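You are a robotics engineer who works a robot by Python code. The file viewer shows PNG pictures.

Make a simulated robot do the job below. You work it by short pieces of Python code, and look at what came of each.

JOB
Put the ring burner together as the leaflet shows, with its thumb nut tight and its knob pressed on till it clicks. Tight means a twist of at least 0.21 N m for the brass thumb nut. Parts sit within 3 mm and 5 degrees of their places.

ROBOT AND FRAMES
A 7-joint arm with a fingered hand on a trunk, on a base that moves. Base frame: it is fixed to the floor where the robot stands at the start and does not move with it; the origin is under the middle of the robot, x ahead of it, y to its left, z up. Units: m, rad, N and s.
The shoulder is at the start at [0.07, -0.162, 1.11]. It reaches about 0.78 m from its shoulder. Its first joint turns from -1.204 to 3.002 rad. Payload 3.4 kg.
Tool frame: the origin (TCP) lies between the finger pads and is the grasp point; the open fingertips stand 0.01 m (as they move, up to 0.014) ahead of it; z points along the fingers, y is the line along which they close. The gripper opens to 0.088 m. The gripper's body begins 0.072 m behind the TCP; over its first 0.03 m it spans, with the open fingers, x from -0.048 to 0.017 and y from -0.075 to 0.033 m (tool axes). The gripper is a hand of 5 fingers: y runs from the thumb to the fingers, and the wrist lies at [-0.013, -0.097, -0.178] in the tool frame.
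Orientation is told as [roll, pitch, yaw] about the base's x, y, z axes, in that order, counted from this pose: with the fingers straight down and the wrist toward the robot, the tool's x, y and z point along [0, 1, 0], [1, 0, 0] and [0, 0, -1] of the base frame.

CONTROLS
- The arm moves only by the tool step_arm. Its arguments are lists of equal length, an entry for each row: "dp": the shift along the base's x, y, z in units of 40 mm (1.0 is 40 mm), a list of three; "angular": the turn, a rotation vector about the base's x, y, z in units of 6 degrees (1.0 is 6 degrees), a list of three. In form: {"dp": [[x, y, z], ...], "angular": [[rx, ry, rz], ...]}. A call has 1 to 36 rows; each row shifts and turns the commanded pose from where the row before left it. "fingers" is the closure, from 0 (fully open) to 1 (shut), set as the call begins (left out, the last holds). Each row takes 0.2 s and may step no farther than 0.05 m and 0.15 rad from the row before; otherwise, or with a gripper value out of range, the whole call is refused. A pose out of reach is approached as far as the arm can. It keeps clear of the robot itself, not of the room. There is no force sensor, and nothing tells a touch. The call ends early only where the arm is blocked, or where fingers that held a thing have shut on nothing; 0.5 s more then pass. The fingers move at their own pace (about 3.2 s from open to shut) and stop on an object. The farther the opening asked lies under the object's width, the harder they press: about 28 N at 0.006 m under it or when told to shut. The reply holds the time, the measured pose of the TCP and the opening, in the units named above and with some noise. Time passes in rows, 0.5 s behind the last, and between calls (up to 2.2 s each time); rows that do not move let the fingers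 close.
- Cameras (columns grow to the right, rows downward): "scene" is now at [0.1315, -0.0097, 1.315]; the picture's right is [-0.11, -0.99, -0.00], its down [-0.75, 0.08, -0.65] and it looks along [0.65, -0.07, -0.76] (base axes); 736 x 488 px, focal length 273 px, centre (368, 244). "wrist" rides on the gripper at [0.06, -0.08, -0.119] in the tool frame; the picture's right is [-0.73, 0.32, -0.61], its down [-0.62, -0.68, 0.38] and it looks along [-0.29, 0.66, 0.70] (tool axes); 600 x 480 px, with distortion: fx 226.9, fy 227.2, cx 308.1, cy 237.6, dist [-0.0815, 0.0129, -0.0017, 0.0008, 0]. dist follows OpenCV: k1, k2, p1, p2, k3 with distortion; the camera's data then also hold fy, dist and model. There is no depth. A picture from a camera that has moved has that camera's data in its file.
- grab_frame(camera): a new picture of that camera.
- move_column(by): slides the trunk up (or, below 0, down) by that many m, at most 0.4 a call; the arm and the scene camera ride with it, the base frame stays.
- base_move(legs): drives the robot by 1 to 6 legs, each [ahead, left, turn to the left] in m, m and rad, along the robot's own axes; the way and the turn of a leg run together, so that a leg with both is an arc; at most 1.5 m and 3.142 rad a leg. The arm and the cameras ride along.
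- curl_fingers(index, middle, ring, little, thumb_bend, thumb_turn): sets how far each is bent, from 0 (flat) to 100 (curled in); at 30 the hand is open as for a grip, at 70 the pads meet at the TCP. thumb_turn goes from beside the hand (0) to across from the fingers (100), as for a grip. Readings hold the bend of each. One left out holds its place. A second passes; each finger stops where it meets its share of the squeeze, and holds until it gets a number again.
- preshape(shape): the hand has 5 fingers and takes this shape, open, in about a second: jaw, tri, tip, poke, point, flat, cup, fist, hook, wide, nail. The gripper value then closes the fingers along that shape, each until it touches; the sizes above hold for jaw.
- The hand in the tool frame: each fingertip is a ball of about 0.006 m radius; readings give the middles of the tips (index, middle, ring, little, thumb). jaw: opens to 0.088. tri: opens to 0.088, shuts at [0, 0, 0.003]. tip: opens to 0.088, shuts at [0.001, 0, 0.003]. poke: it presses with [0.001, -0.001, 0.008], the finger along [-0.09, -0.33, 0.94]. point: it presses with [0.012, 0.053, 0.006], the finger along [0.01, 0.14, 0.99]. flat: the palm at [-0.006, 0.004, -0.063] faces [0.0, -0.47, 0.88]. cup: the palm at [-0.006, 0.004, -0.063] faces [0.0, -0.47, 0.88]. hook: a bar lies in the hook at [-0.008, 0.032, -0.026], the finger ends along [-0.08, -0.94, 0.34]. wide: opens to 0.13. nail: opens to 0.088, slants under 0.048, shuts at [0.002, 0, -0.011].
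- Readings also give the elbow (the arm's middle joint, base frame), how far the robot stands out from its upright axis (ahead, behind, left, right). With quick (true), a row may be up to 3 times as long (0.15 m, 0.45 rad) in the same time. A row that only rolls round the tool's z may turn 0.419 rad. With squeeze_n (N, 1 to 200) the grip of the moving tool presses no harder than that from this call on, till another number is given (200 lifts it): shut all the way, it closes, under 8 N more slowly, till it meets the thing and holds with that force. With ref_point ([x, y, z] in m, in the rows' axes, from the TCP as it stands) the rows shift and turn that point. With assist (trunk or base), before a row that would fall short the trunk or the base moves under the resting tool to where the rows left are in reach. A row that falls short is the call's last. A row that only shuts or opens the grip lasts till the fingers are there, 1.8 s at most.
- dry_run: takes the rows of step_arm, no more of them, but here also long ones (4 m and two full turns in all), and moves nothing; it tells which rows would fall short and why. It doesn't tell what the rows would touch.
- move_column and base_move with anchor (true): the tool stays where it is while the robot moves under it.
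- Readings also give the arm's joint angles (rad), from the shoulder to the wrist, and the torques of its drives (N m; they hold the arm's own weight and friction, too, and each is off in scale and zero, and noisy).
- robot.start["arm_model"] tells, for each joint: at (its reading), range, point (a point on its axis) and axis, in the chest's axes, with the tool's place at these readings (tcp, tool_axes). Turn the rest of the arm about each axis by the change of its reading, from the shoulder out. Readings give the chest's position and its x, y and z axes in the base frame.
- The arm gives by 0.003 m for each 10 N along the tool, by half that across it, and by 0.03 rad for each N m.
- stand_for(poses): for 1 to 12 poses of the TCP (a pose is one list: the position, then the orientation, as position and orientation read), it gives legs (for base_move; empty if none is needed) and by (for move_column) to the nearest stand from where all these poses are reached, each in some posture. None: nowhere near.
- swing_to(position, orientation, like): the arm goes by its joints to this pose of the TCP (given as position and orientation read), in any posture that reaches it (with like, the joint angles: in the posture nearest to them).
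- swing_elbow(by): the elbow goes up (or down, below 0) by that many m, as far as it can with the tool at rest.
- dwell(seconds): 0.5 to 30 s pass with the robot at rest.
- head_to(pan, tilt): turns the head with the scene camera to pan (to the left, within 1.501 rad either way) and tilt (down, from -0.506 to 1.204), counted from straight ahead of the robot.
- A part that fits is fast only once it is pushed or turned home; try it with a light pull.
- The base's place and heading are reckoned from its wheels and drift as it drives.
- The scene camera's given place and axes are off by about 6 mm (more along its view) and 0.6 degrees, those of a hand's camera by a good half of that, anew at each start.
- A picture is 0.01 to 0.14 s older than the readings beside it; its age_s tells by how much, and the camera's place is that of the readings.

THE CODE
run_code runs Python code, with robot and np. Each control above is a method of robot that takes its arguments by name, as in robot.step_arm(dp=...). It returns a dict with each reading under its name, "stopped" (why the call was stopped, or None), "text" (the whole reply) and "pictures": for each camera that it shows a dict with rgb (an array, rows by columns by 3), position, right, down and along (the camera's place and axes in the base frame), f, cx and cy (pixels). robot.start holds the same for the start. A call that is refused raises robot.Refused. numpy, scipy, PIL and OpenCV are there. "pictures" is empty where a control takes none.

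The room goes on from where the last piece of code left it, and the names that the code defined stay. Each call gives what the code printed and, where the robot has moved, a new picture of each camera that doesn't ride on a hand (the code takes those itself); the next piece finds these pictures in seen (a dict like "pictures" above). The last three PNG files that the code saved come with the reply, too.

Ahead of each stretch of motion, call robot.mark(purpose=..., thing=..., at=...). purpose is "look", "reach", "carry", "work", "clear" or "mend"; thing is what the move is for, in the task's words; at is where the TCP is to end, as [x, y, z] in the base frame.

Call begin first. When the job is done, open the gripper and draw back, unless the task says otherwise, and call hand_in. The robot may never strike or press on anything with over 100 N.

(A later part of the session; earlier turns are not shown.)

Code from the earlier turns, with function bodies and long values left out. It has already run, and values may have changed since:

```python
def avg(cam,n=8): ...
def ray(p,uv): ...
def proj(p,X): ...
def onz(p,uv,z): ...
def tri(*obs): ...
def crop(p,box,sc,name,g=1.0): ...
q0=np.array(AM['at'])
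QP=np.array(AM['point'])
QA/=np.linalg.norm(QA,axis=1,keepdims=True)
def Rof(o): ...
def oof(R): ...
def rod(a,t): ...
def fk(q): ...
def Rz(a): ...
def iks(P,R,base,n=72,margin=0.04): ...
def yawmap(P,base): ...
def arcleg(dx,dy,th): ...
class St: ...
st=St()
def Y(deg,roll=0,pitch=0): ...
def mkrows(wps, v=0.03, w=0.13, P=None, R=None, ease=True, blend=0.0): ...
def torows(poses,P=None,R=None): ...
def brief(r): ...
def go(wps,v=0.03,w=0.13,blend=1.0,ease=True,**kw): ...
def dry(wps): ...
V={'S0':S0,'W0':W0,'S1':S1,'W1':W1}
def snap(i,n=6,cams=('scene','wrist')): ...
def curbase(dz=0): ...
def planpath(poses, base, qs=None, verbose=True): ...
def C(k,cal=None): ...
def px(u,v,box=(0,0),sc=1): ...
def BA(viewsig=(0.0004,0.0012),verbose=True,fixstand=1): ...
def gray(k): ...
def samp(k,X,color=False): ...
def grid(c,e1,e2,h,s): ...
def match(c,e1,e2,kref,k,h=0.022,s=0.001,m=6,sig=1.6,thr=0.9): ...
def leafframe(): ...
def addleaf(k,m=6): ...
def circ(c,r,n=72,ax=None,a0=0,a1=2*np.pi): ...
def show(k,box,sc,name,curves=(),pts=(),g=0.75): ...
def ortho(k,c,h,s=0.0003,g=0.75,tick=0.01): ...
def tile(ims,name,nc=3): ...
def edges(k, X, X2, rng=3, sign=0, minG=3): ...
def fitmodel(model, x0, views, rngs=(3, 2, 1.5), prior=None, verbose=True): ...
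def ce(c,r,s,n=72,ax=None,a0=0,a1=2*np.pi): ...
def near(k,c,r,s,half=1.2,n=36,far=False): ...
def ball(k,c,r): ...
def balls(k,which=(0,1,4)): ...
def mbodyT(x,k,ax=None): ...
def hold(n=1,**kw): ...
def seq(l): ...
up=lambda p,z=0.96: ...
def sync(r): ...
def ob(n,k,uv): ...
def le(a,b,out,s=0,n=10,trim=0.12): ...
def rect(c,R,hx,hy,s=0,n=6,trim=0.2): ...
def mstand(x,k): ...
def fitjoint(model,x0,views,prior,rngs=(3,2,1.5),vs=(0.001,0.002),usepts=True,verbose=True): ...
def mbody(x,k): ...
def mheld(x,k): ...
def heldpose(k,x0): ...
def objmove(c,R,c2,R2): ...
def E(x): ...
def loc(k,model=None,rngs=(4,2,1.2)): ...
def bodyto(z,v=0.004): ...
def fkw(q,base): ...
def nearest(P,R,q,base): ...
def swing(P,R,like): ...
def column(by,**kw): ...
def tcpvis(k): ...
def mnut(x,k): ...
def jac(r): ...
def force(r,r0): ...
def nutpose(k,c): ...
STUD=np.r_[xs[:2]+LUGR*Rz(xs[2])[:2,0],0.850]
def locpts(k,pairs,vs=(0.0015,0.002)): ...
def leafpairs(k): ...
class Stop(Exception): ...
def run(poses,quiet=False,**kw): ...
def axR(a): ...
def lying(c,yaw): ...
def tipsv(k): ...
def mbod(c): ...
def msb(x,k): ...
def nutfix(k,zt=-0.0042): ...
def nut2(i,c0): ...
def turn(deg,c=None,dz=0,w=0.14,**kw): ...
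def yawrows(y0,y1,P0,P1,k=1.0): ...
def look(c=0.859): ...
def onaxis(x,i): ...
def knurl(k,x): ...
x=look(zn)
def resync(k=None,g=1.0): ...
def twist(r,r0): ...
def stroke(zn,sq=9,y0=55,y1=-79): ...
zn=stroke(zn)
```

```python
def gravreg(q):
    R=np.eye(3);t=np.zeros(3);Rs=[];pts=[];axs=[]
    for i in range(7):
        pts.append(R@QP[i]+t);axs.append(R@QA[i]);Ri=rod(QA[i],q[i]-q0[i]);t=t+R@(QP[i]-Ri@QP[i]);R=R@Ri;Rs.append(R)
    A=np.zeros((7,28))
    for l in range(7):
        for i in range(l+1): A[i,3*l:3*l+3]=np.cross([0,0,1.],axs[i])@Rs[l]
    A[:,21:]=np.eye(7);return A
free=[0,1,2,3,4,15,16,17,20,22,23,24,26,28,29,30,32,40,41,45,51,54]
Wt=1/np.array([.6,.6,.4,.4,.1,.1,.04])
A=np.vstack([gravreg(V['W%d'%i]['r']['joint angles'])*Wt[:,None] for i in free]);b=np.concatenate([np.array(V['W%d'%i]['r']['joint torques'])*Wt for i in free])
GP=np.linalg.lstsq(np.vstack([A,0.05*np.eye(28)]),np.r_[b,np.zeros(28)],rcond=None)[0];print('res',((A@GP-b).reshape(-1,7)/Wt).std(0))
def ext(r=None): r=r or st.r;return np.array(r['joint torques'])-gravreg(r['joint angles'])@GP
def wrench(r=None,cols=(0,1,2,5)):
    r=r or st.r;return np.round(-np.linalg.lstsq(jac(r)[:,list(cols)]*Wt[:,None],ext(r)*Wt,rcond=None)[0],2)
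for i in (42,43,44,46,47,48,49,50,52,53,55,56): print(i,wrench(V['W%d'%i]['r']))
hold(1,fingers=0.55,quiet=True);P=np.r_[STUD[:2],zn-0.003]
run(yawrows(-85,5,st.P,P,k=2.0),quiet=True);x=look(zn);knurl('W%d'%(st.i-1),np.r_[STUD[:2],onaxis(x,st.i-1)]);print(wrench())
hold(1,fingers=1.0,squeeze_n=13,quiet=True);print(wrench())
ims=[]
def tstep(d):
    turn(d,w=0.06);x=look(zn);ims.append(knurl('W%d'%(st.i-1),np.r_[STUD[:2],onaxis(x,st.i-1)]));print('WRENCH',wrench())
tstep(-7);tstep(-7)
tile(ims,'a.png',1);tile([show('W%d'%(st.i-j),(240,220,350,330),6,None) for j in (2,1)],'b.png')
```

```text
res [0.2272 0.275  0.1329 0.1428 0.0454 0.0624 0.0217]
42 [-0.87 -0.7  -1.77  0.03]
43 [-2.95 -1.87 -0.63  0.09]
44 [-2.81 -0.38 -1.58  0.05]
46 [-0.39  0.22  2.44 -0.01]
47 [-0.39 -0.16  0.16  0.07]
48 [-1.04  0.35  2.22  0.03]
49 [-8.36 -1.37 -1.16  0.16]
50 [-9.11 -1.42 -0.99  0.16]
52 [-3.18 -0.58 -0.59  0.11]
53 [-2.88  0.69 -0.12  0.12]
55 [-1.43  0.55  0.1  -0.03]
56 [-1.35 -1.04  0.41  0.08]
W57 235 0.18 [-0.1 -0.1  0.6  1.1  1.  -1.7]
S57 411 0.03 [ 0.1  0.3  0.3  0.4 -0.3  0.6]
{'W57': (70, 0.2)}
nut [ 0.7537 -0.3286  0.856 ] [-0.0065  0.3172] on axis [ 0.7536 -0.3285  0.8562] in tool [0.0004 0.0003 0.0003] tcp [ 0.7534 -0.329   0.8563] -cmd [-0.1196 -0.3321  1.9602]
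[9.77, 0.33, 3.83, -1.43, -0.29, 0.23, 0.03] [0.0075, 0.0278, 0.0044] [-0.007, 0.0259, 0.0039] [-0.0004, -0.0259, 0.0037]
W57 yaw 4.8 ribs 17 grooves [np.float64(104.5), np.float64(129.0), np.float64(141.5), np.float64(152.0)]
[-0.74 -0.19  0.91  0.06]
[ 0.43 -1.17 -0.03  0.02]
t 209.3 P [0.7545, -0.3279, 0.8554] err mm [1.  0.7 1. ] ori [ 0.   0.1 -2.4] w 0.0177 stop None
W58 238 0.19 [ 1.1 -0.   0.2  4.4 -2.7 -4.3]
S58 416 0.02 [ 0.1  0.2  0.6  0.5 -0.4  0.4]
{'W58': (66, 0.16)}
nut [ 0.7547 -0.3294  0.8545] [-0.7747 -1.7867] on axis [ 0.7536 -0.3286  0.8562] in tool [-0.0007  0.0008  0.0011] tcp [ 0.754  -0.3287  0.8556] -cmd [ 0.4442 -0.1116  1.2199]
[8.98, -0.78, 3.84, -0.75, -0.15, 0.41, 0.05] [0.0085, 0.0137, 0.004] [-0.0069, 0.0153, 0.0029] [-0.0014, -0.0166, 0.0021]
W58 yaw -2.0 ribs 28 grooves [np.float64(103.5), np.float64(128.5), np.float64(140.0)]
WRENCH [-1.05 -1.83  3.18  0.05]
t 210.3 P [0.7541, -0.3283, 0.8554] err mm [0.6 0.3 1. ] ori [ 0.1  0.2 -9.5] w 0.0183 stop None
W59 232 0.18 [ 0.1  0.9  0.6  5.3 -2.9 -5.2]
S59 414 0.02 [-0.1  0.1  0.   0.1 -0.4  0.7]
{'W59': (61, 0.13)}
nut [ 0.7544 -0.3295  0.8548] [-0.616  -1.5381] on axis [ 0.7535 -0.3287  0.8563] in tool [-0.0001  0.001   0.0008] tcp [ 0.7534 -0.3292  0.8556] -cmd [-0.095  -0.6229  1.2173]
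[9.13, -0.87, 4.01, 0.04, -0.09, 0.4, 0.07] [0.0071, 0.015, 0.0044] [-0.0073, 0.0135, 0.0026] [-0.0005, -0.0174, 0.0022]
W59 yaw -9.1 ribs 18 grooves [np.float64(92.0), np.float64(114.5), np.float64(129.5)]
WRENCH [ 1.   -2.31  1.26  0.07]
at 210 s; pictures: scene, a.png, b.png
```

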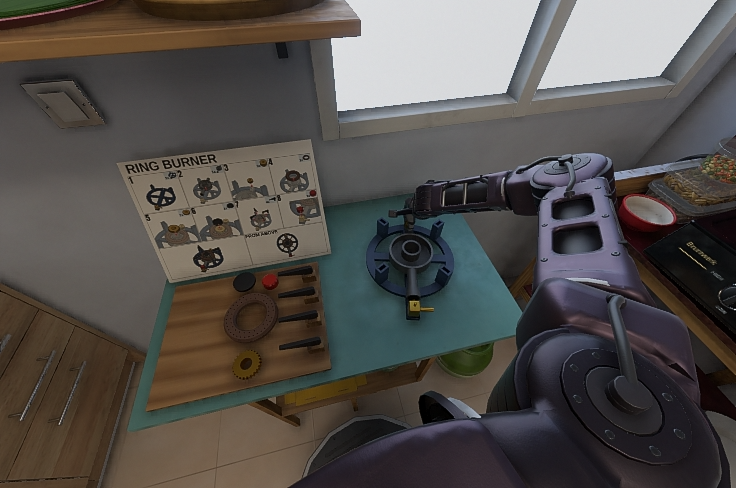

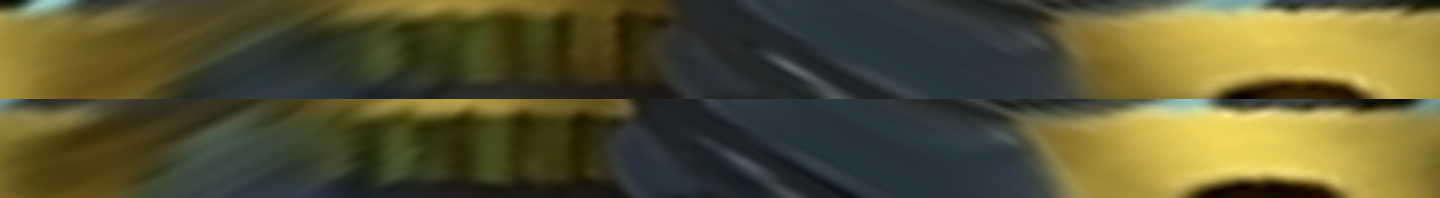

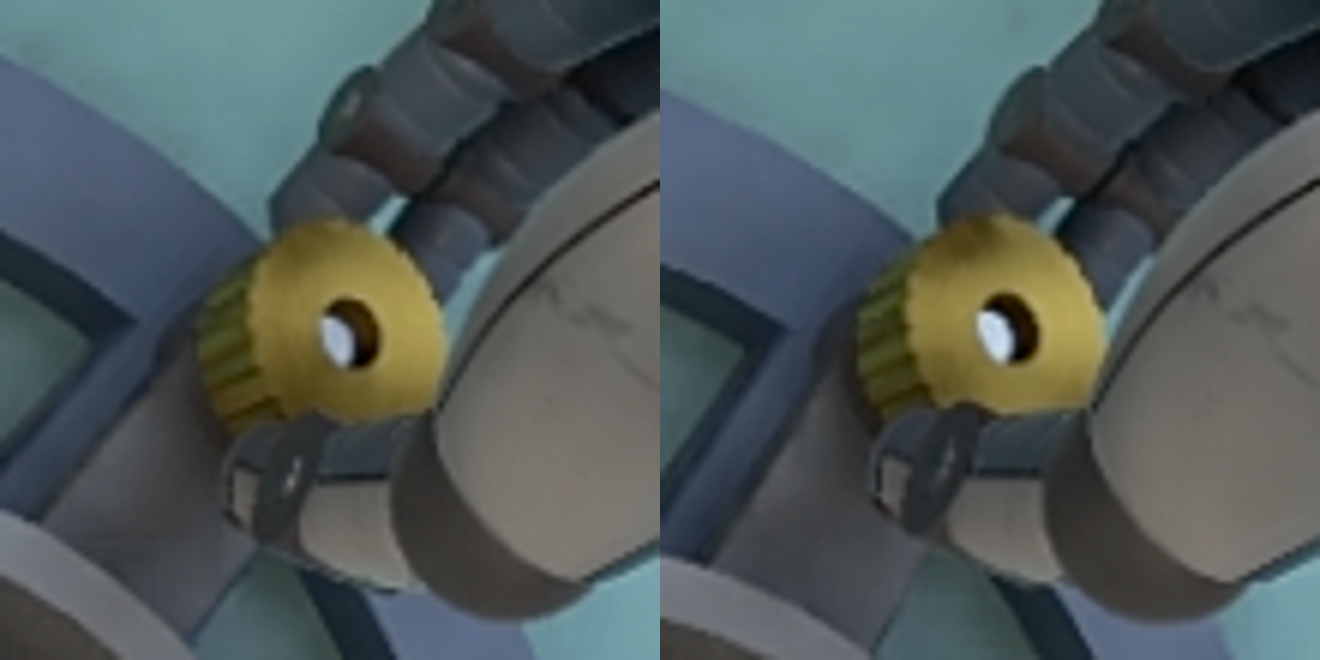

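```python
ims=[]
def tstep(d,dz=0):
    turn(d,w=0.08,dz=dz);x=look(zn);ims.append(knurl('W%d'%(st.i-1),np.r_[STUD[:2],onaxis(x,st.i-1)]));print('WRENCH',wrench())
for d in (-23,-23,-23,-7):
    tstep(d,-0.0003)
    if wrench()[3]>0.22: break
tile(ims,'a.png',1);tile([show('W%d'%(st.i-j),(240,220,350,330),6,None) for j in (2,1)],'b.png')
```

```text
t 212.0 P [0.7524, -0.3286, 0.8558] err mm [-1.1  0.   1.7] ori [  0.    0.3 -32.2] w 0.0185 stop None
W60 171 0.18 [ 0.8 -0.2  0.2  6.3 -2.9 -4.4]
S60 414 0.02 [-0.2  0.2  0.3  0.4 -0.   0.4]
{'W60': (63, 0.15)}
nut [ 0.7538 -0.3301  0.8548] [-0.3864 -2.49  ] on axis [ 0.7532 -0.3288  0.8566] in tool [0.0002 0.0008 0.0009] tcp [ 0.7531 -0.3298  0.8557] -cmd [-0.4662 -1.1604  1.67  ]
[10.73, -0.43, 4.35, -0.83, -0.25, 0.24, 0.09] [0.0071, 0.015, 0.0044] [-0.0073, 0.0135, 0.0026] [0.0009, -0.0163, 0.0026]
W60 yaw -31.9 ribs 32 grooves [np.float64(62.0), np.float64(76.0), np.float64(85.5), np.float64(96.0), np.float64(106.5)]
WRENCH [ 0.02 -1.89  0.14  0.11]
t 213.7 P [0.7523, -0.3283, 0.8558] err mm [-1.2  0.3  2. ] ori [ -0.1   0.1 -55. ] w 0.0183 stop None
W61 218 0.19 [-0.1 -1.4 -0.7  6.1 -3.6 -3.4]
S61 420 0.02 [ 0.1  0.1 -0.4  0.2 -0.6  0.5]
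{'W61': (73, 0.19)}
nut [ 0.7533 -0.3288  0.8566] [ 0.0401 -0.8882] on axis [ 0.7533 -0.3286  0.8568] in tool [ 0.0004 -0.0003 -0.0009] tcp [ 0.7532 -0.3292  0.8557] -cmd [-0.3167 -0.5922  1.9188]
[12.03, 0.63, 4.16, -1.66, -0.6, 0.04, 0.07] [0.0071, 0.015, 0.0044] [-0.0073, 0.0135, 0.0026] [-0.0002, -0.0167, 0.0021]
W61 yaw -54.6 ribs 17 grooves [np.float64(42.0), np.float64(57.0), np.float64(76.5), np.float64(87.5)]
WRENCH [-1.47 -0.49 -0.18  0.06]
t 215.3 P [0.7521, -0.3281, 0.8559] err mm [-1.4  0.5  2.4] ori [ -0.6   0.1 -78.5] w 0.0183 stop None
W62 232 0.2 [-0.2 -0.8  0.6  3.6 -2.2  0.1]
S62 422 0.03 [-0.1  0.2  0.1  0.3 -0.3  0.4]
{'W62': (71, 0.05)}
nut [ 0.7534 -0.3286  0.8572] [0.4447 0.3728] on axis [ 0.7534 -0.3286  0.8572] in tool [ 0.0009 -0.0008 -0.0015] tcp [ 0.7526 -0.3295  0.8558] -cmd [-0.916  -0.8948  2.2992]
[14.25, -0.65, 3.81, -2.53, -0.75, 0.16, 0.09] [0.0071, 0.015, 0.0044] [-0.0073, 0.0135, 0.0026] [-0.0002, -0.0167, 0.0021]
W62 yaw -78.2 ribs 23 grooves [np.float64(17.0), np.float64(32.0), np.float64(46.5), np.float64(64.5)]
WRENCH [-2.57 -1.27 -1.68  0.04]
t 216.3 P [0.7522, -0.3281, 0.8556] err mm [-1.3  0.5  2.4] ori [ -0.5   0.1 -85.4] w 0.0183 stop None
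W63 231 0.19 [ 0.3 -0.4  0.3  4.4  0.6 -1.1]
S63 417 0.04 [-0.1  0.1 -0.1  0.2 -0.5  0.4]
{'W63': (68, 0.13)}
nut [ 0.7529 -0.3293  0.856 ] [-0.2822 -0.2311] on axis [ 0.7534 -0.3285  0.8571] in tool [ 0.0002 -0.0001 -0.0007] tcp [ 0.7527 -0.3294  0.8553] -cmd [-0.8528 -0.8243  2.124 ]
[14.01, -0.92, 3.23, -2.65, -0.63, 0.33, 0.16] [0.0071, 0.015, 0.0044] [-0.0073, 0.0135, 0.0026] [-0.0002, -0.0167, 0.0021]
W63 yaw -85.2 ribs 25 grooves [np.float64(11.0), np.float64(26.5), np.float64(40.5), np.float64(55.5), np.float64(65.5)]
WRENCH [-3.3  -1.35  0.11  0.12]
at 216 s; pictures: scene, a.png, b.png
```

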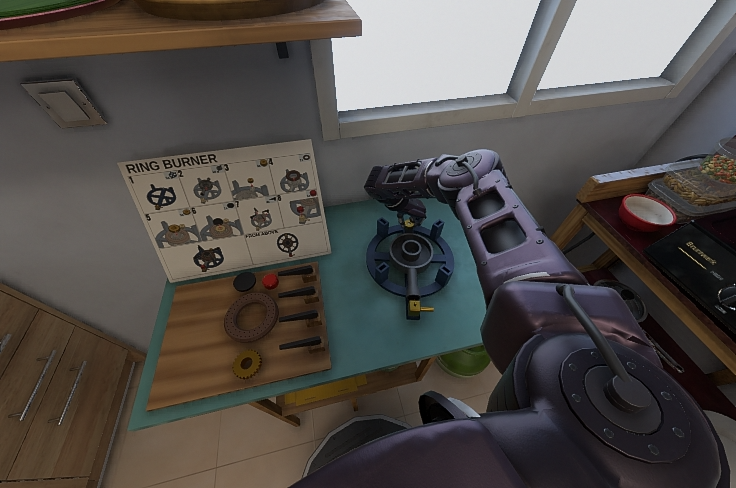

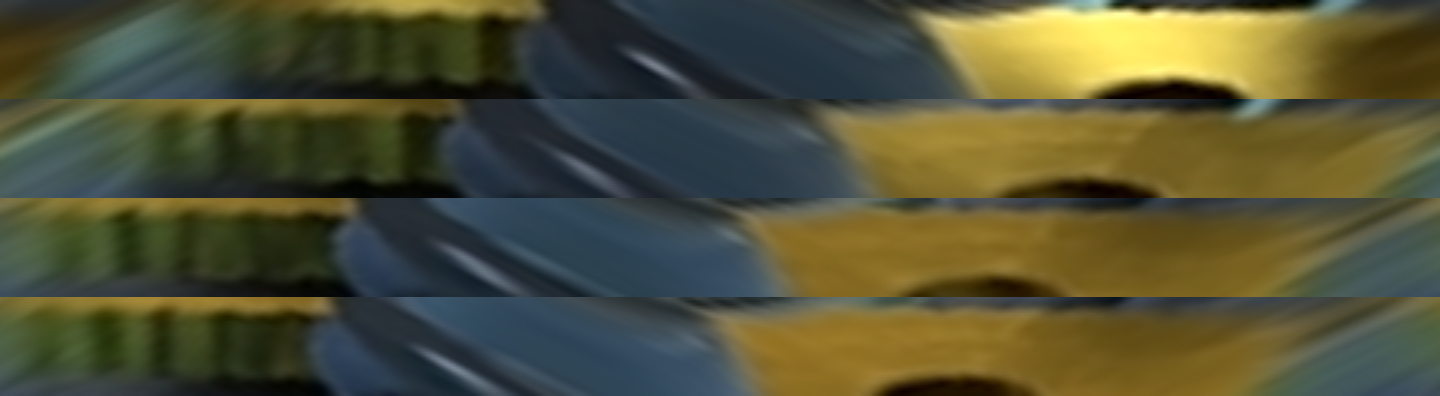

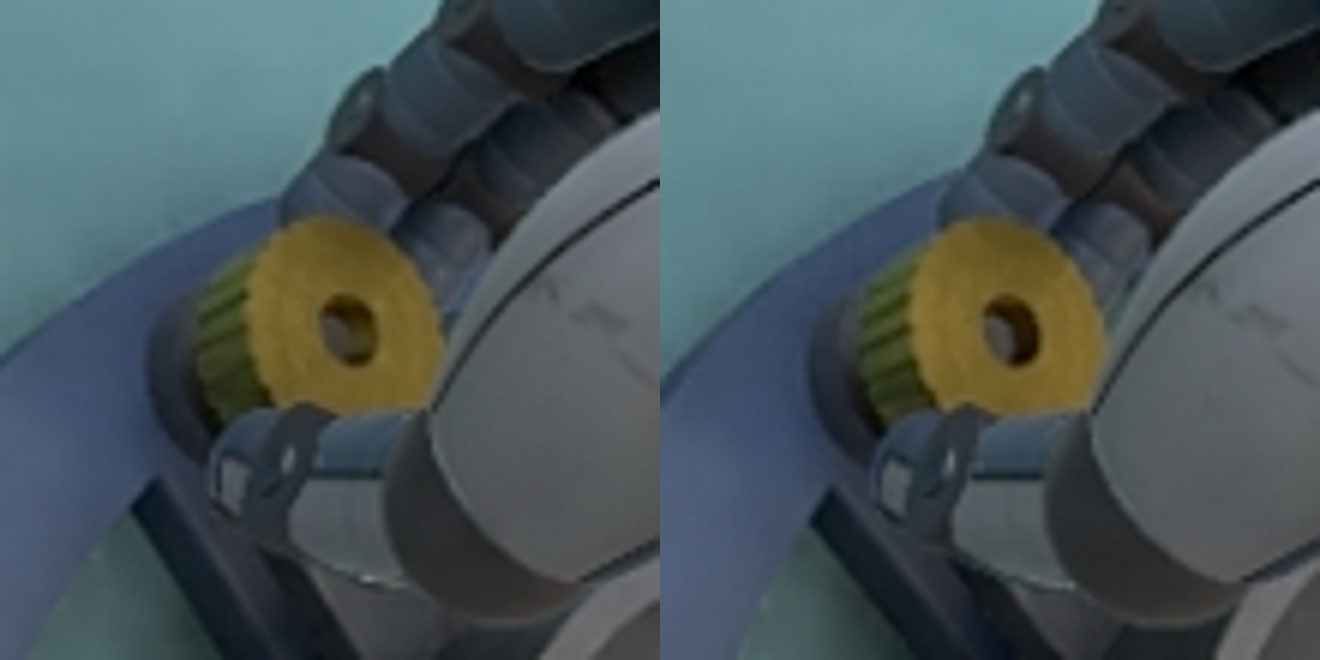

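```python
def stroke2(zn,sq=11):
    hold(1,fingers=0.55,quiet=True);snap(st.i,cams=('wrist',));loc('W%d'%st.i,msb);st.i+=1;print('free',wrench(),(tcpvis('W%d'%(st.i-1))[0]-st.P)*1000)
    resync();P=np.r_[STUD[:2],zn-0.0028]
    run(yawrows(np.degrees(oof(st.R)[2]),55,st.P,P,k=2.0),quiet=True)
    hold(1,fingers=1.0,squeeze_n=sq,quiet=True);ims.clear()
    for y0,y1 in ((55,10),(10,-35),(-35,-79),(-79,-85)):
        run(yawrows(y0,y1,st.P,st.P-[0,0,(y0-y1)/360*0.00125]));w=wrench();print('WRENCH',w)
        if y1<-70 or w[3]>0.2:
            x=look(zn);ims.append(knurl('W%d'%(st.i-1),np.r_[STUD[:2],onaxis(x,st.i-1)]))
        if w[3]>0.2: break
    tile(ims,'a.png',1);tile([show('W%d'%(st.i-j),(240,220,350,330),6,None) for j in (2,1)],'b.png')
    return onaxis(x,st.i-1)
zn=stroke2(0.8566);print(zn)
```

```text
W64 227 0.18 [-0.1 -0.8  0.2  0.2  1.4  2.2]
free [-0.03  0.21  0.21  0.01] [ 0.6856 -0.4304  2.3352]
t 227.0 P [0.7528, -0.329, 0.8529] err mm [-0.7 -0.4 -0.7] ori [0.1 0.3 9.3] w 0.0185 stop None
WRENCH [ 0.16  1.56 -0.69  0.07]
t 229.9 P [0.7536, -0.3281, 0.8519] err mm [ 0.1  0.5 -1.6] ori [ -0.4   0.2 -35.6] w 0.0184 stop None
WRENCH [-0.88 -0.69 -0.76  0.09]
t 232.1 P [0.7537, -0.3284, 0.852] err mm [ 0.2  0.2 -1.3] ori [ -0.3   0.4 -79.4] w 0.0183 stop None
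WRENCH [-0.15  1.14 -2.84  0.02]
W65 231 0.19 [ 0.5 -0.1  1.5  4.1 -0.5  2.3]
S65 417 0.03 [-0.2  0.2 -0.4  0.2 -0.4  0.4]
{'W65': (69, 0.13)}
nut [ 0.7533 -0.3285  0.8562] [-0.0223 -0.3061] on axis [ 0.7533 -0.3285  0.8562] in tool [ 0.     -0.0009 -0.0033] tcp [ 0.7535 -0.3294  0.8529] -cmd [-0.0538 -0.8058 -0.4747]
[13.56, 0.92, 3.01, -2.83, -0.78, -0.55, 0.02] [0.0066, 0.0162, 0.004] [-0.0079, 0.0146, 0.0028] [-0.0013, -0.0185, 0.0025]
W65 yaw -79.3 ribs 22 grooves [np.float64(14.5), np.float64(30.5), np.float64(46.0), np.float64(59.0)]
t 233.2 P [0.7538, -0.3283, 0.8518] err mm [ 0.3  0.3 -1.5] ori [  0.    0.2 -85.4] w 0.0183 stop None
WRENCH [-1.46  0.74 -0.69  0.03]
W66 233 0.19 [-0.5 -1.1  0.1  0.1  2.2  1.8]
S66 425 0.03 [-0.2 -0.   0.1 -0.  -0.1  0.4]
{'W66': (67, 0.12)}
nut [ 0.7535 -0.3283  0.8567] [0.6961 0.3145] on axis [ 0.7534 -0.3285  0.8564] in tool [ 0.     -0.0012 -0.0041] tcp [ 0.7536 -0.3295  0.8526] -cmd [ 0.0435 -0.906  -0.6823]
[13.42, 0.29, 2.46, -2.68, -0.76, -0.22, 0.06] [0.0072, 0.014, 0.0038] [-0.0083, 0.0159, 0.0028] [-0.0013, -0.0185, 0.0025]
W66 yaw -85.5 ribs 24 grooves [np.float64(10.5), np.float64(25.0), np.float64(40.0), np.float64(55.0), np.float64(64.5)]
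0.8564304712939247
at 233 s; pictures: scene, a.png, b.png
```

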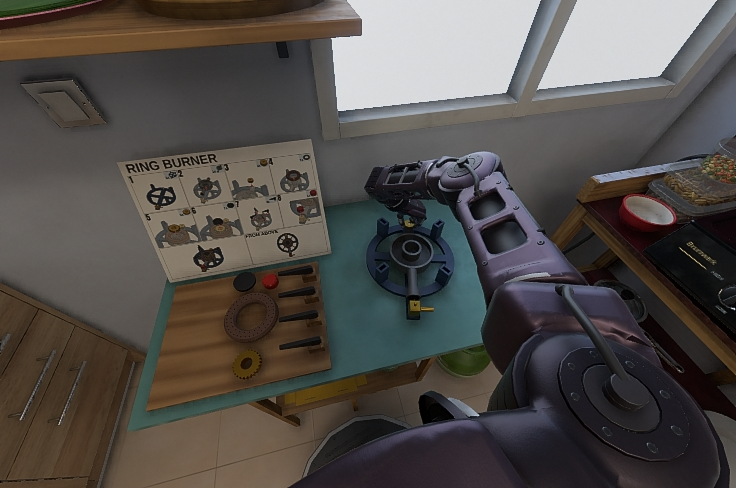

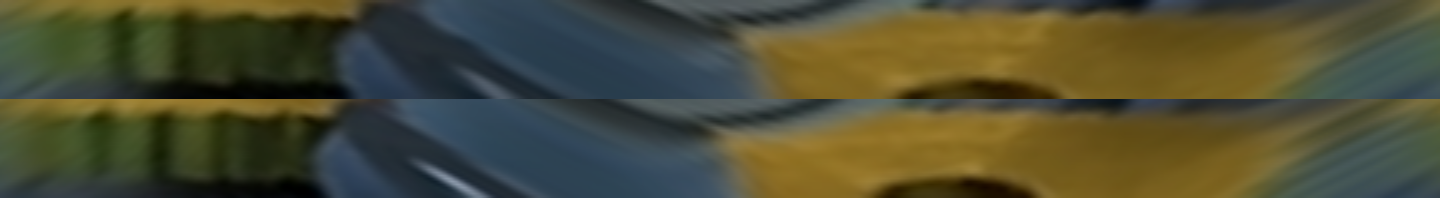

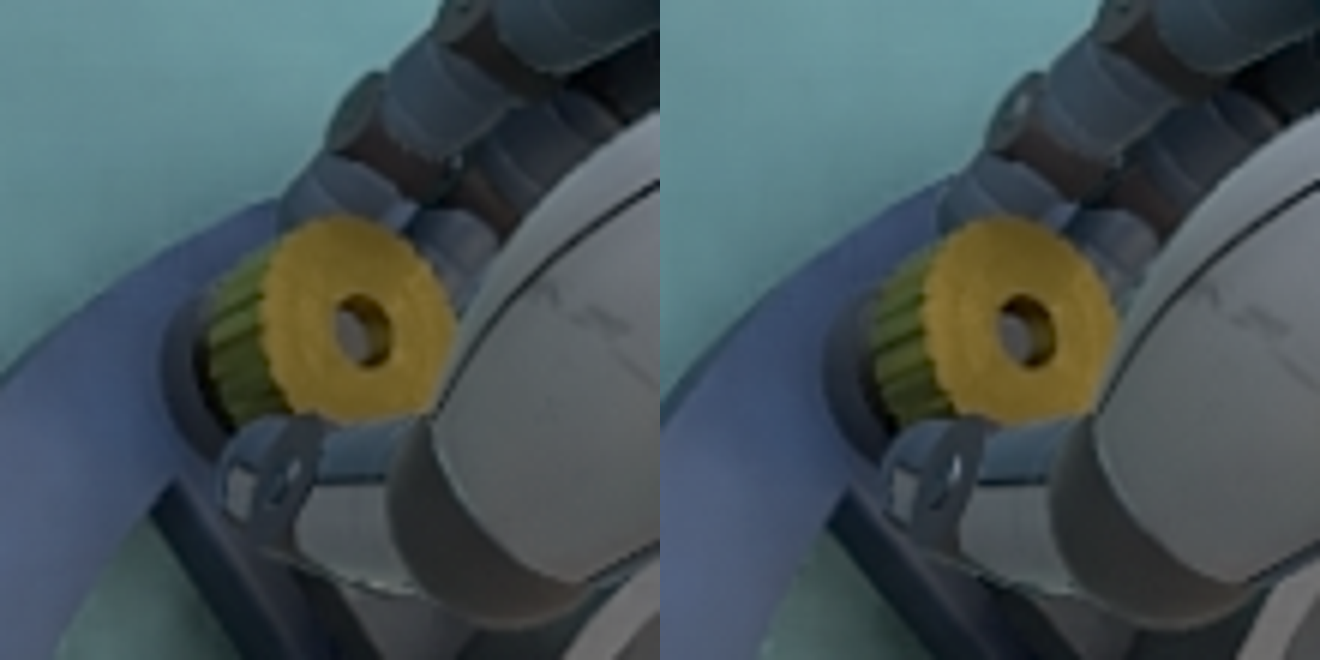

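```python
zn=stroke2(0.8562);print(zn)
```

```text
W67 223 0.19 [-0.5 -1.1  0.   0.5  2.1  1.4]
free [-0.06 -0.14 -0.08  0.03] [ 0.2565 -1.0809 -0.6264]
t 244.2 P [0.7534, -0.3282, 0.853] err mm [-0.1  0.4 -0.2] ori [0.  0.1 9.7] w 0.0204 stop None
WRENCH [-0.9  -2.28  0.35 -0.01]
t 247.0 P [0.7533, -0.3282, 0.8529] err mm [-0.2  0.4 -0.2] ori [  0.    0.1 -35.4] w 0.0199 stop None
WRENCH [-0.72 -2.41 -0.09  0.09]
t 249.1 P [0.7529, -0.3282, 0.8527] err mm [-0.6  0.4 -0.2] ori [  0.1   0.3 -79.4] w 0.0199 stop None
WRENCH [-1.13 -2.36 -0.39  0.1 ]
W68 232 0.19 [ 0.6  0.2 -0.2  4.4  0.9 -2.4]
S68 422 0.02 [-0.   0.2  0.1  0.2 -0.3  0.3]
{'W68': (62, 0.17)}
nut [ 0.7533 -0.3289  0.8556] [0.3856 0.4121] on axis [ 0.7534 -0.3286  0.856 ] in tool [ 0.0002  0.0001 -0.0022] tcp [ 0.7531 -0.3289  0.8534] -cmd [-0.4283 -0.2344  0.5049]
[13.83, -1.3, 3.14, -1.76, -0.29, 0.19, 0.08] [0.0081, 0.0147, 0.0025] [-0.0081, 0.0145, 0.0029] [0.0009, -0.0178, 0.0013]
W68 yaw -79.2 ribs 23 grooves [np.float64(14.0), np.float64(29.0), np.float64(44.0), np.float64(59.0)]
t 249.9 P [0.7529, -0.3281, 0.8527] err mm [-0.6  0.5 -0.2] ori [ -0.2   0.1 -85.5] w 0.0199 stop None
WRENCH [-1.02 -2.38 -0.24  0.11]
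W69 234 0.19 [-0.6  0.3 -0.4  5.1  1.3 -1.5]
S69 422 0.03 [-0.1  0.2  0.2  0.4 -0.5  0.3]
{'W69': (65, 0.15)}
nut [ 0.7535 -0.3284  0.8563] [0.6761 0.57  ] on axis [ 0.7534 -0.3286  0.8561] in tool [ 0.0007 -0.0004 -0.003 ] tcp [ 0.7529 -0.3289  0.8533] -cmd [-0.6335 -0.2636  0.3388]
[13.4, -1.44, 3.32, -2.16, -0.24, 0.13, 0.07] [0.0081, 0.0147, 0.0025] [-0.0081, 0.0145, 0.0029] [0.0009, -0.0178, 0.0013]
W69 yaw -85.2 ribs 25 grooves [np.float64(8.0), np.float64(23.5), np.float64(38.0), np.float64(53.0)]
0.8560890160066158
at 250 s; pictures: scene, a.png, b.png
```

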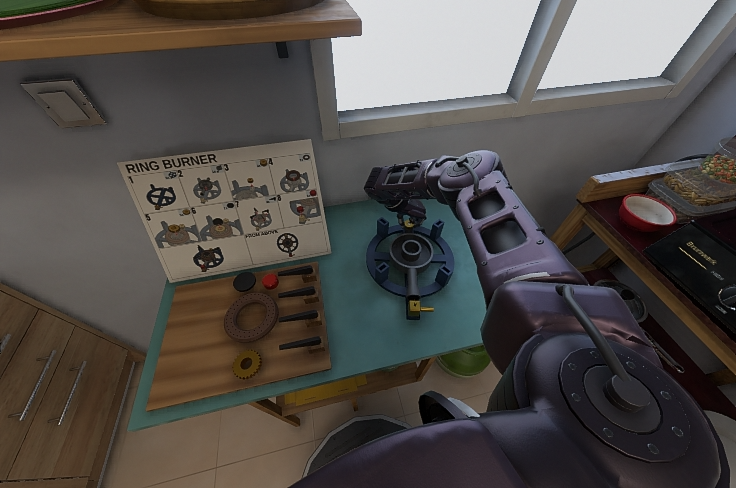

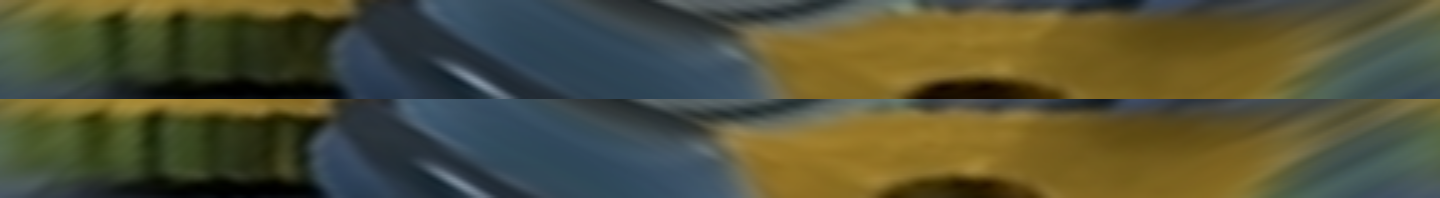

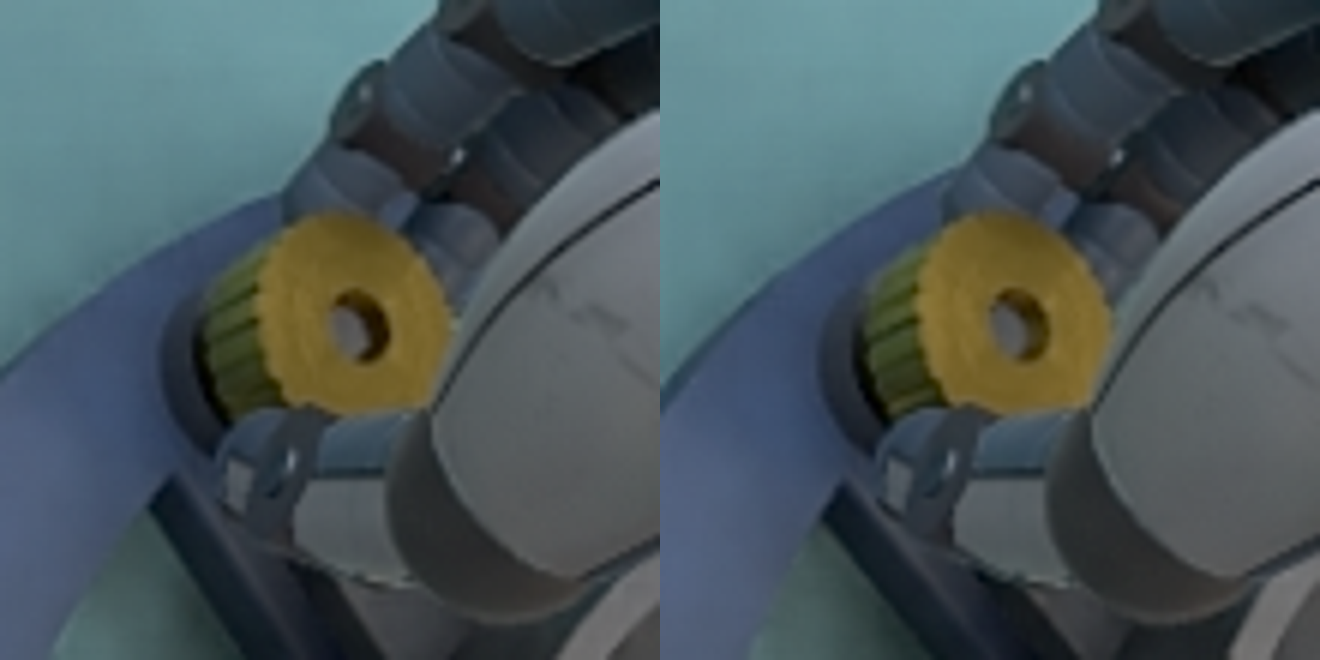

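```python
zn=stroke2(0.8558);print(zn)
```

```text
W70 225 0.18 [ 0.3 -1.4 -0.3  1.3  0.4  2.7]
free [ 0.    0.05 -0.02  0.01] [-0.0894  0.7582  0.5982]
t 261.1 P [0.7541, -0.3281, 0.8549] err mm [0.6 0.5 2.1] ori [0.  0.1 9.7] w 0.0174 stop None
WRENCH [ 2.15 -2.22  0.41  0.06]
t 263.9 P [0.7545, -0.3261, 0.8536] err mm [1.  2.5 0.9] ori [  0.   -0.1 -35.3] w 0.0183 stop None
WRENCH [ 6.57  0.76 -2.67  0.08]
t 266.2 P [0.7602, -0.3252, 0.854] err mm [6.7 3.4 1.5] ori [  0.6   0.1 -78.7] w 0.0183 stop None
WRENCH [18.49  3.   -3.92  0.21]
W71 214 0.3 [ 0.2 -1.6 -1.2  1.7  2.6  0.9]
S71 424 0.02 [-0.   0.1 -0.   0.3 -0.4  0.6]
{'W71': (45, 0.22)}
nut [ 0.7505 -0.3364  0.846 ] [-5.0732  0.1002] on axis [ 0.7541 -0.3289  0.8555] in tool [-0.012   0.0082  0.0079] tcp [ 0.7606 -0.326   0.854 ] -cmd [7.0943 2.6533 1.4794]
[7.44, 3.08, -0.1, -0.25, 1.6, -3.39, -0.38] [0.0073, 0.0086, 0.0021] [-0.0061, 0.0181, 0.0044] [0.0016, -0.0135, 0.0011]
W71 yaw -78.7 ribs 26 grooves [np.float64(13.5), np.float64(27.0), np.float64(40.5), np.float64(56.0)]
0.8555115967270807
at 266 s; pictures: scene, a.png, b.png
```

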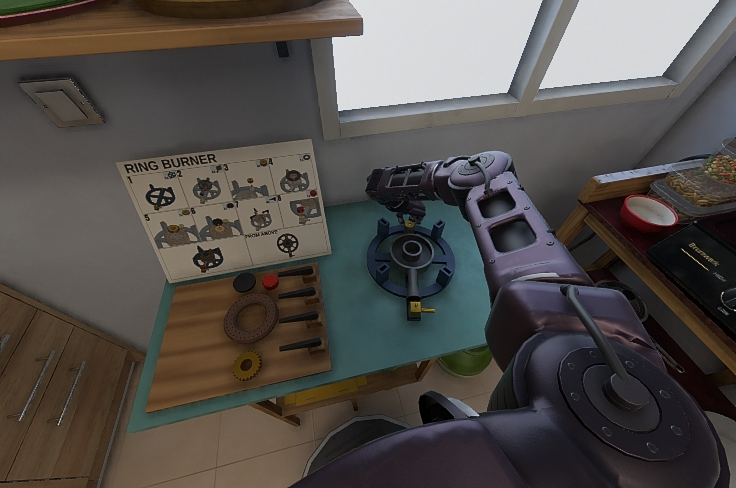

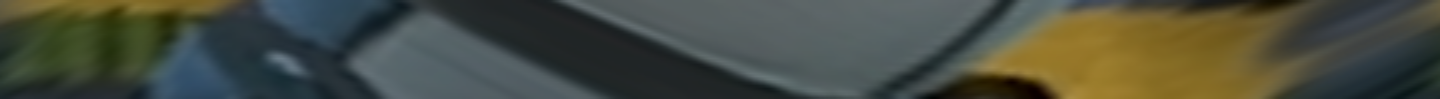

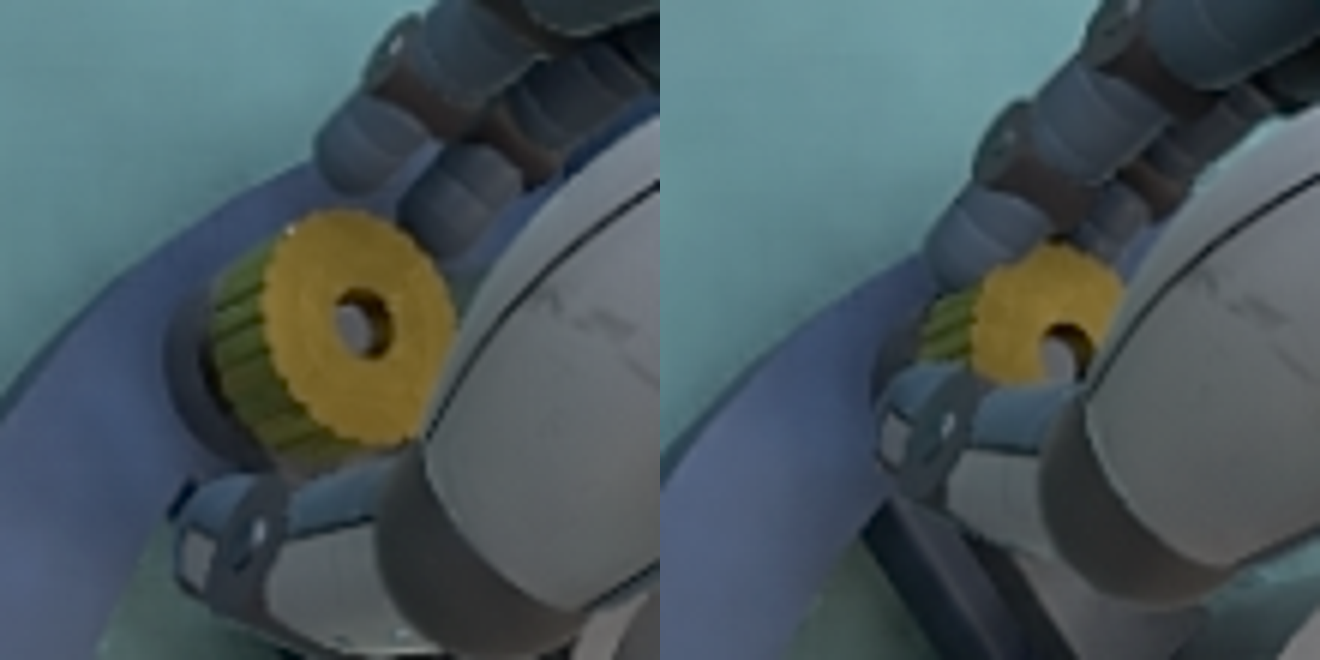

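```python
zn=0.8553
hold(1,fingers=0.55);x=look(zn);knurl('W%d'%(st.i-1),np.r_[STUD[:2],onaxis(x,st.i-1)]);print('free',wrench());resync()
P=np.r_[STUD[:2],zn-0.0033]
run(yawrows(-79,-40,st.P,P,k=1.5));x=look(zn);ims=[knurl('W%d'%(st.i-1),np.r_[STUD[:2],onaxis(x,st.i-1)])];print('free',wrench())
tile([show('W%d'%(st.i-j),(240,220,350,330),6,None) for j in (2,1)],'b.png')
```

```text
t 267.7 P [0.7527, -0.3263, 0.8528] err mm [-0.8  2.3  0.3] ori [ -0.2   0.2 -79.4] w 0.0401 stop None
W72 210 0.23 [ 1.1 -1.1 -0.2  2.2 -1.2  1.2]
S72 417 0.18 [ 0.   0.1  0.   0.1 -0.1  0.7]
{'W72': (82, 0.17)}
nut [ 0.7534 -0.3284  0.8562] [0.1013 0.0402] on axis [ 0.7534 -0.3285  0.8561] in tool [ 0.0006  0.0008 -0.0023] tcp [ 0.7526 -0.3278  0.8539] -cmd [-0.9033  0.8721  1.3626]
[12.88, 0.19, 2.71, -2.2, -0.37, -0.19, -0.06] [0.0067, 0.0258, 0.0024] [-0.006, 0.0256, 0.0031] [-0.0006, -0.027, 0.0035]
W72 yaw -79.3 ribs 22 grooves [np.float64(13.0), np.float64(28.5), np.float64(44.0), np.float64(67.5)]
free [ 0.08 -0.24 -0.09 -0.03]
t 269.4 P [0.7534, -0.3277, 0.8509] err mm [-0.1  0.9 -1.1] ori [ -0.4   0.2 -40.7] w 0.0401 stop None
W73 179 0.2 [ 0.6 -1.4 -0.4 -4.8  0.4  8.8]
S73 424 0.03 [-0.1  0.   0.2  0.2 -0.2  1. ]
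{'W73': (64, 0.15)}
nut [ 0.7536 -0.3292  0.8545] [-1.1637 -0.5371] on axis [ 0.7534 -0.3286  0.8551] in tool [-0.0013  0.0005 -0.0029] tcp [ 0.754  -0.3279  0.8516] -cmd [ 0.4554  0.7587 -0.3673]
[11.27, 0.25, 3.3, -1.71, -0.47, -0.04, -0.03] [0.0067, 0.0258, 0.0024] [-0.006, 0.0256, 0.0031] [-0.0006, -0.027, 0.0035]
W73 yaw -41.2 ribs 23 grooves [np.float64(58.0), np.float64(77.0), np.float64(91.5), np.float64(105.0)]
free [-0.7   0.06  0.85 -0.02]
at 269 s; pictures: scene, b.png
```

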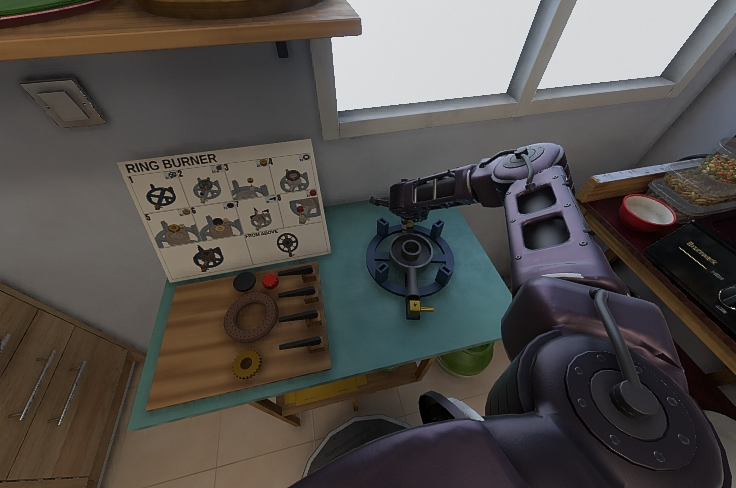

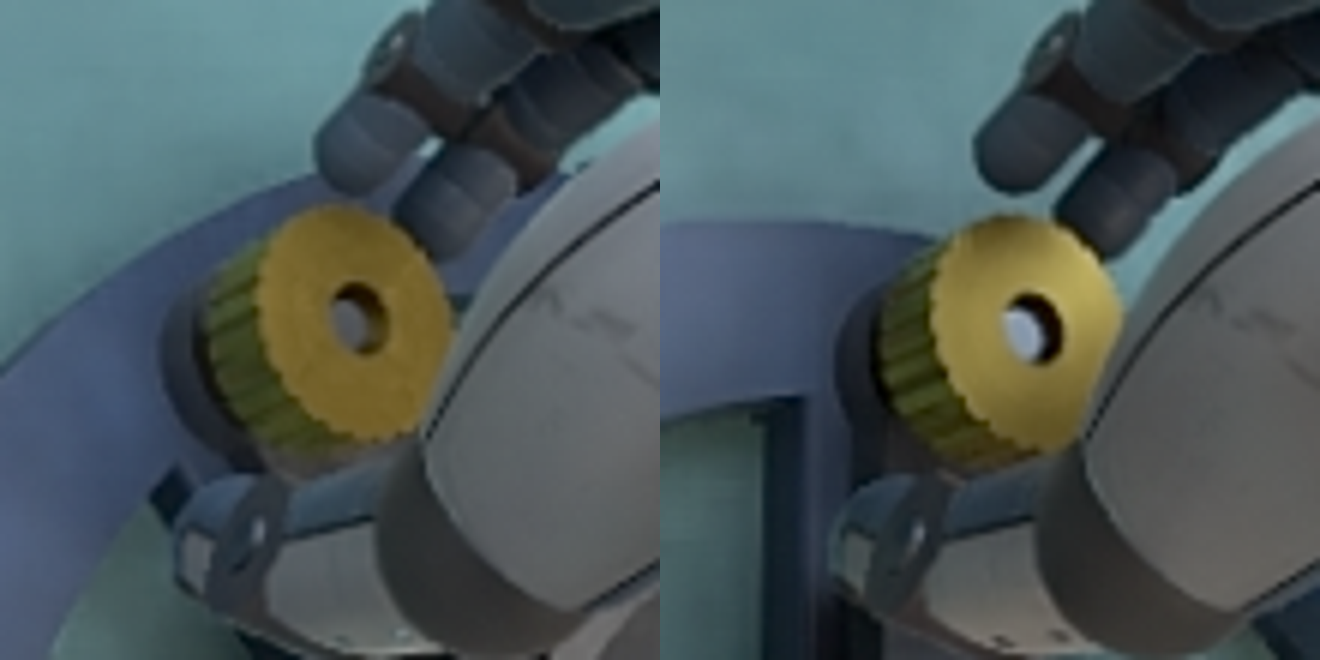

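```python
hold(1,fingers=1.0,squeeze_n=24);hold(2,quiet=True);x=look(zn);ims.append(knurl('W%d'%(st.i-1),np.r_[STUD[:2],onaxis(x,st.i-1)]));print('WRENCH',wrench())
for d in (-6,-6,-6):
    tstep(d)
    if wrench()[3]>0.4: break
tile(ims,'a.png',1);tile([show('W%d'%(st.i-j),(240,220,350,330),5,None) for j in (4,3,2,1)],'b.png',2)
```

```text
t 271.4 P [0.7533, -0.3271, 0.8507] err mm [-0.2  1.5 -1.3] ori [ -0.4   0.2 -40.7] w 0.0167 stop None
W74 178 0.18 [ 0.6 -0.9 -1.   2.2 -3.   1.4]
S74 424 0.17 [ 0.1  0.1  0.2  0.3 -0.5  1.2]
{'W74': (52, 0.05)}
nut [ 0.7533 -0.3284  0.8558] [-0.3358 -1.1988] on axis [ 0.7533 -0.3287  0.8554] in tool [-0.0015  0.0001 -0.004 ] tcp [ 0.7541 -0.3272  0.8518] -cmd [ 0.6049  1.4018 -0.2196]
[11.51, 1.37, 2.96, -2.7, -0.62, -0.54, -0.02] [0.0077, 0.0143, 0.0027] [-0.0072, 0.0142, 0.0031] [0.0017, -0.0157, 0.0011]
W74 yaw -40.7 ribs 23 grooves [np.float64(43.0), np.float64(59.0), np.float64(77.5), np.float64(91.5), np.float64(105.0)]
WRENCH [-0.63  2.3  -0.35  0.03]
t 272.9 P [0.7553, -0.3262, 0.8514] err mm [ 1.8  2.4 -0.6] ori [ -0.2   0.1 -46.4] w 0.0161 stop None
W75 206 0.19 [ 0.9  0.5 -1.7  4.3 -4.6 -0.5]
S75 427 0.18 [ 0.   0.3 -0.   0.3 -0.1  0.8]
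{'W75': (56, 0.15)}
nut [ 0.7534 -0.3289  0.8552] [-0.2896 -0.8776] on axis [ 0.7534 -0.3286  0.8555] in tool [-0.0022  0.0005 -0.0034] tcp [ 0.7546 -0.3269  0.8518] -cmd [ 1.0907  1.6871 -0.1871]
[10.82, 1.67, 2.55, -2.93, -0.45, -0.91, -0.04] [0.0079, 0.0131, 0.0031] [-0.0082, 0.0161, 0.0032] [-0.001, -0.0154, 0.0019]
W75 yaw -45.8 ribs 31 grooves [np.float64(42.5), np.float64(58.5), np.float64(72.0), np.float64(82.0), np.float64(91.0)]
WRENCH [ 1.11  3.25 -0.66  0.08]
t 274.0 P [0.756, -0.3276, 0.8511] err mm [ 2.5  1.  -0.9] ori [ -0.2   0.3 -51.9] w 0.0155 stop None
W76 202 0.19 [ 1.5 -0.6 -0.8  0.9 -3.8  1.1]
S76 428 0.03 [ 0.   0.3  0.   0.4 -0.3  0.8]
{'W76': (57, 0.17)}
nut [ 0.7534 -0.3277  0.8567] [0.6039 0.8219] on axis [ 0.7534 -0.3286  0.8556] in tool [-0.0027 -0.0007 -0.005 ] tcp [ 0.7559 -0.3266  0.8518] -cmd [ 2.3414  2.0141 -0.2261]
[11.04, 2.97, 2.02, -2.57, -0.39, -1.09, 0.01] [0.0087, 0.0123, 0.0021] [-0.009, 0.0164, 0.0039] [-0.003, -0.0155, 0.0026]
W76 yaw -52.0 ribs 17 grooves [np.float64(42.5), np.float64(57.5), np.float64(87.0)]
WRENCH [ 1.84  3.78 -0.72  0.16]
t 274.9 P [0.7547, -0.327, 0.8517] err mm [ 1.2  1.6 -0.3] ori [ -0.2   0.4 -58. ] w 0.0151 stop None
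W77 200 0.21 [ 0.8 -0.7 -1.2  5.  -7.  -6.5]
S77 421 0.18 [-0.3  0.1  0.2  0.3 -0.2  0.7]
{'W77': (58, 0.13)}
nut [ 0.7535 -0.3283  0.8559] [-0.006  -0.0547] on axis [ 0.7535 -0.3286  0.8555] in tool [-0.002  -0.0002 -0.0039] tcp [ 0.7552 -0.3273  0.852 ] -cmd [ 1.6966  1.2897 -0.0209]
[12.1, 1.84, 2.98, -2.99, -0.5, -1.01, 0.16] [0.008, 0.0119, 0.0028] [-0.0091, 0.0145, 0.0027] [-0.0011, -0.0158, 0.0017]
W77 yaw -57.4 ribs 19 grooves [np.float64(23.5), np.float64(40.5), np.float64(55.5), np.float64(75.5), np.float64(86.5)]
WRENCH [ 1.18  2.6  -2.62  0.28]
at 275 s; pictures: scene, a.png, b.png
```

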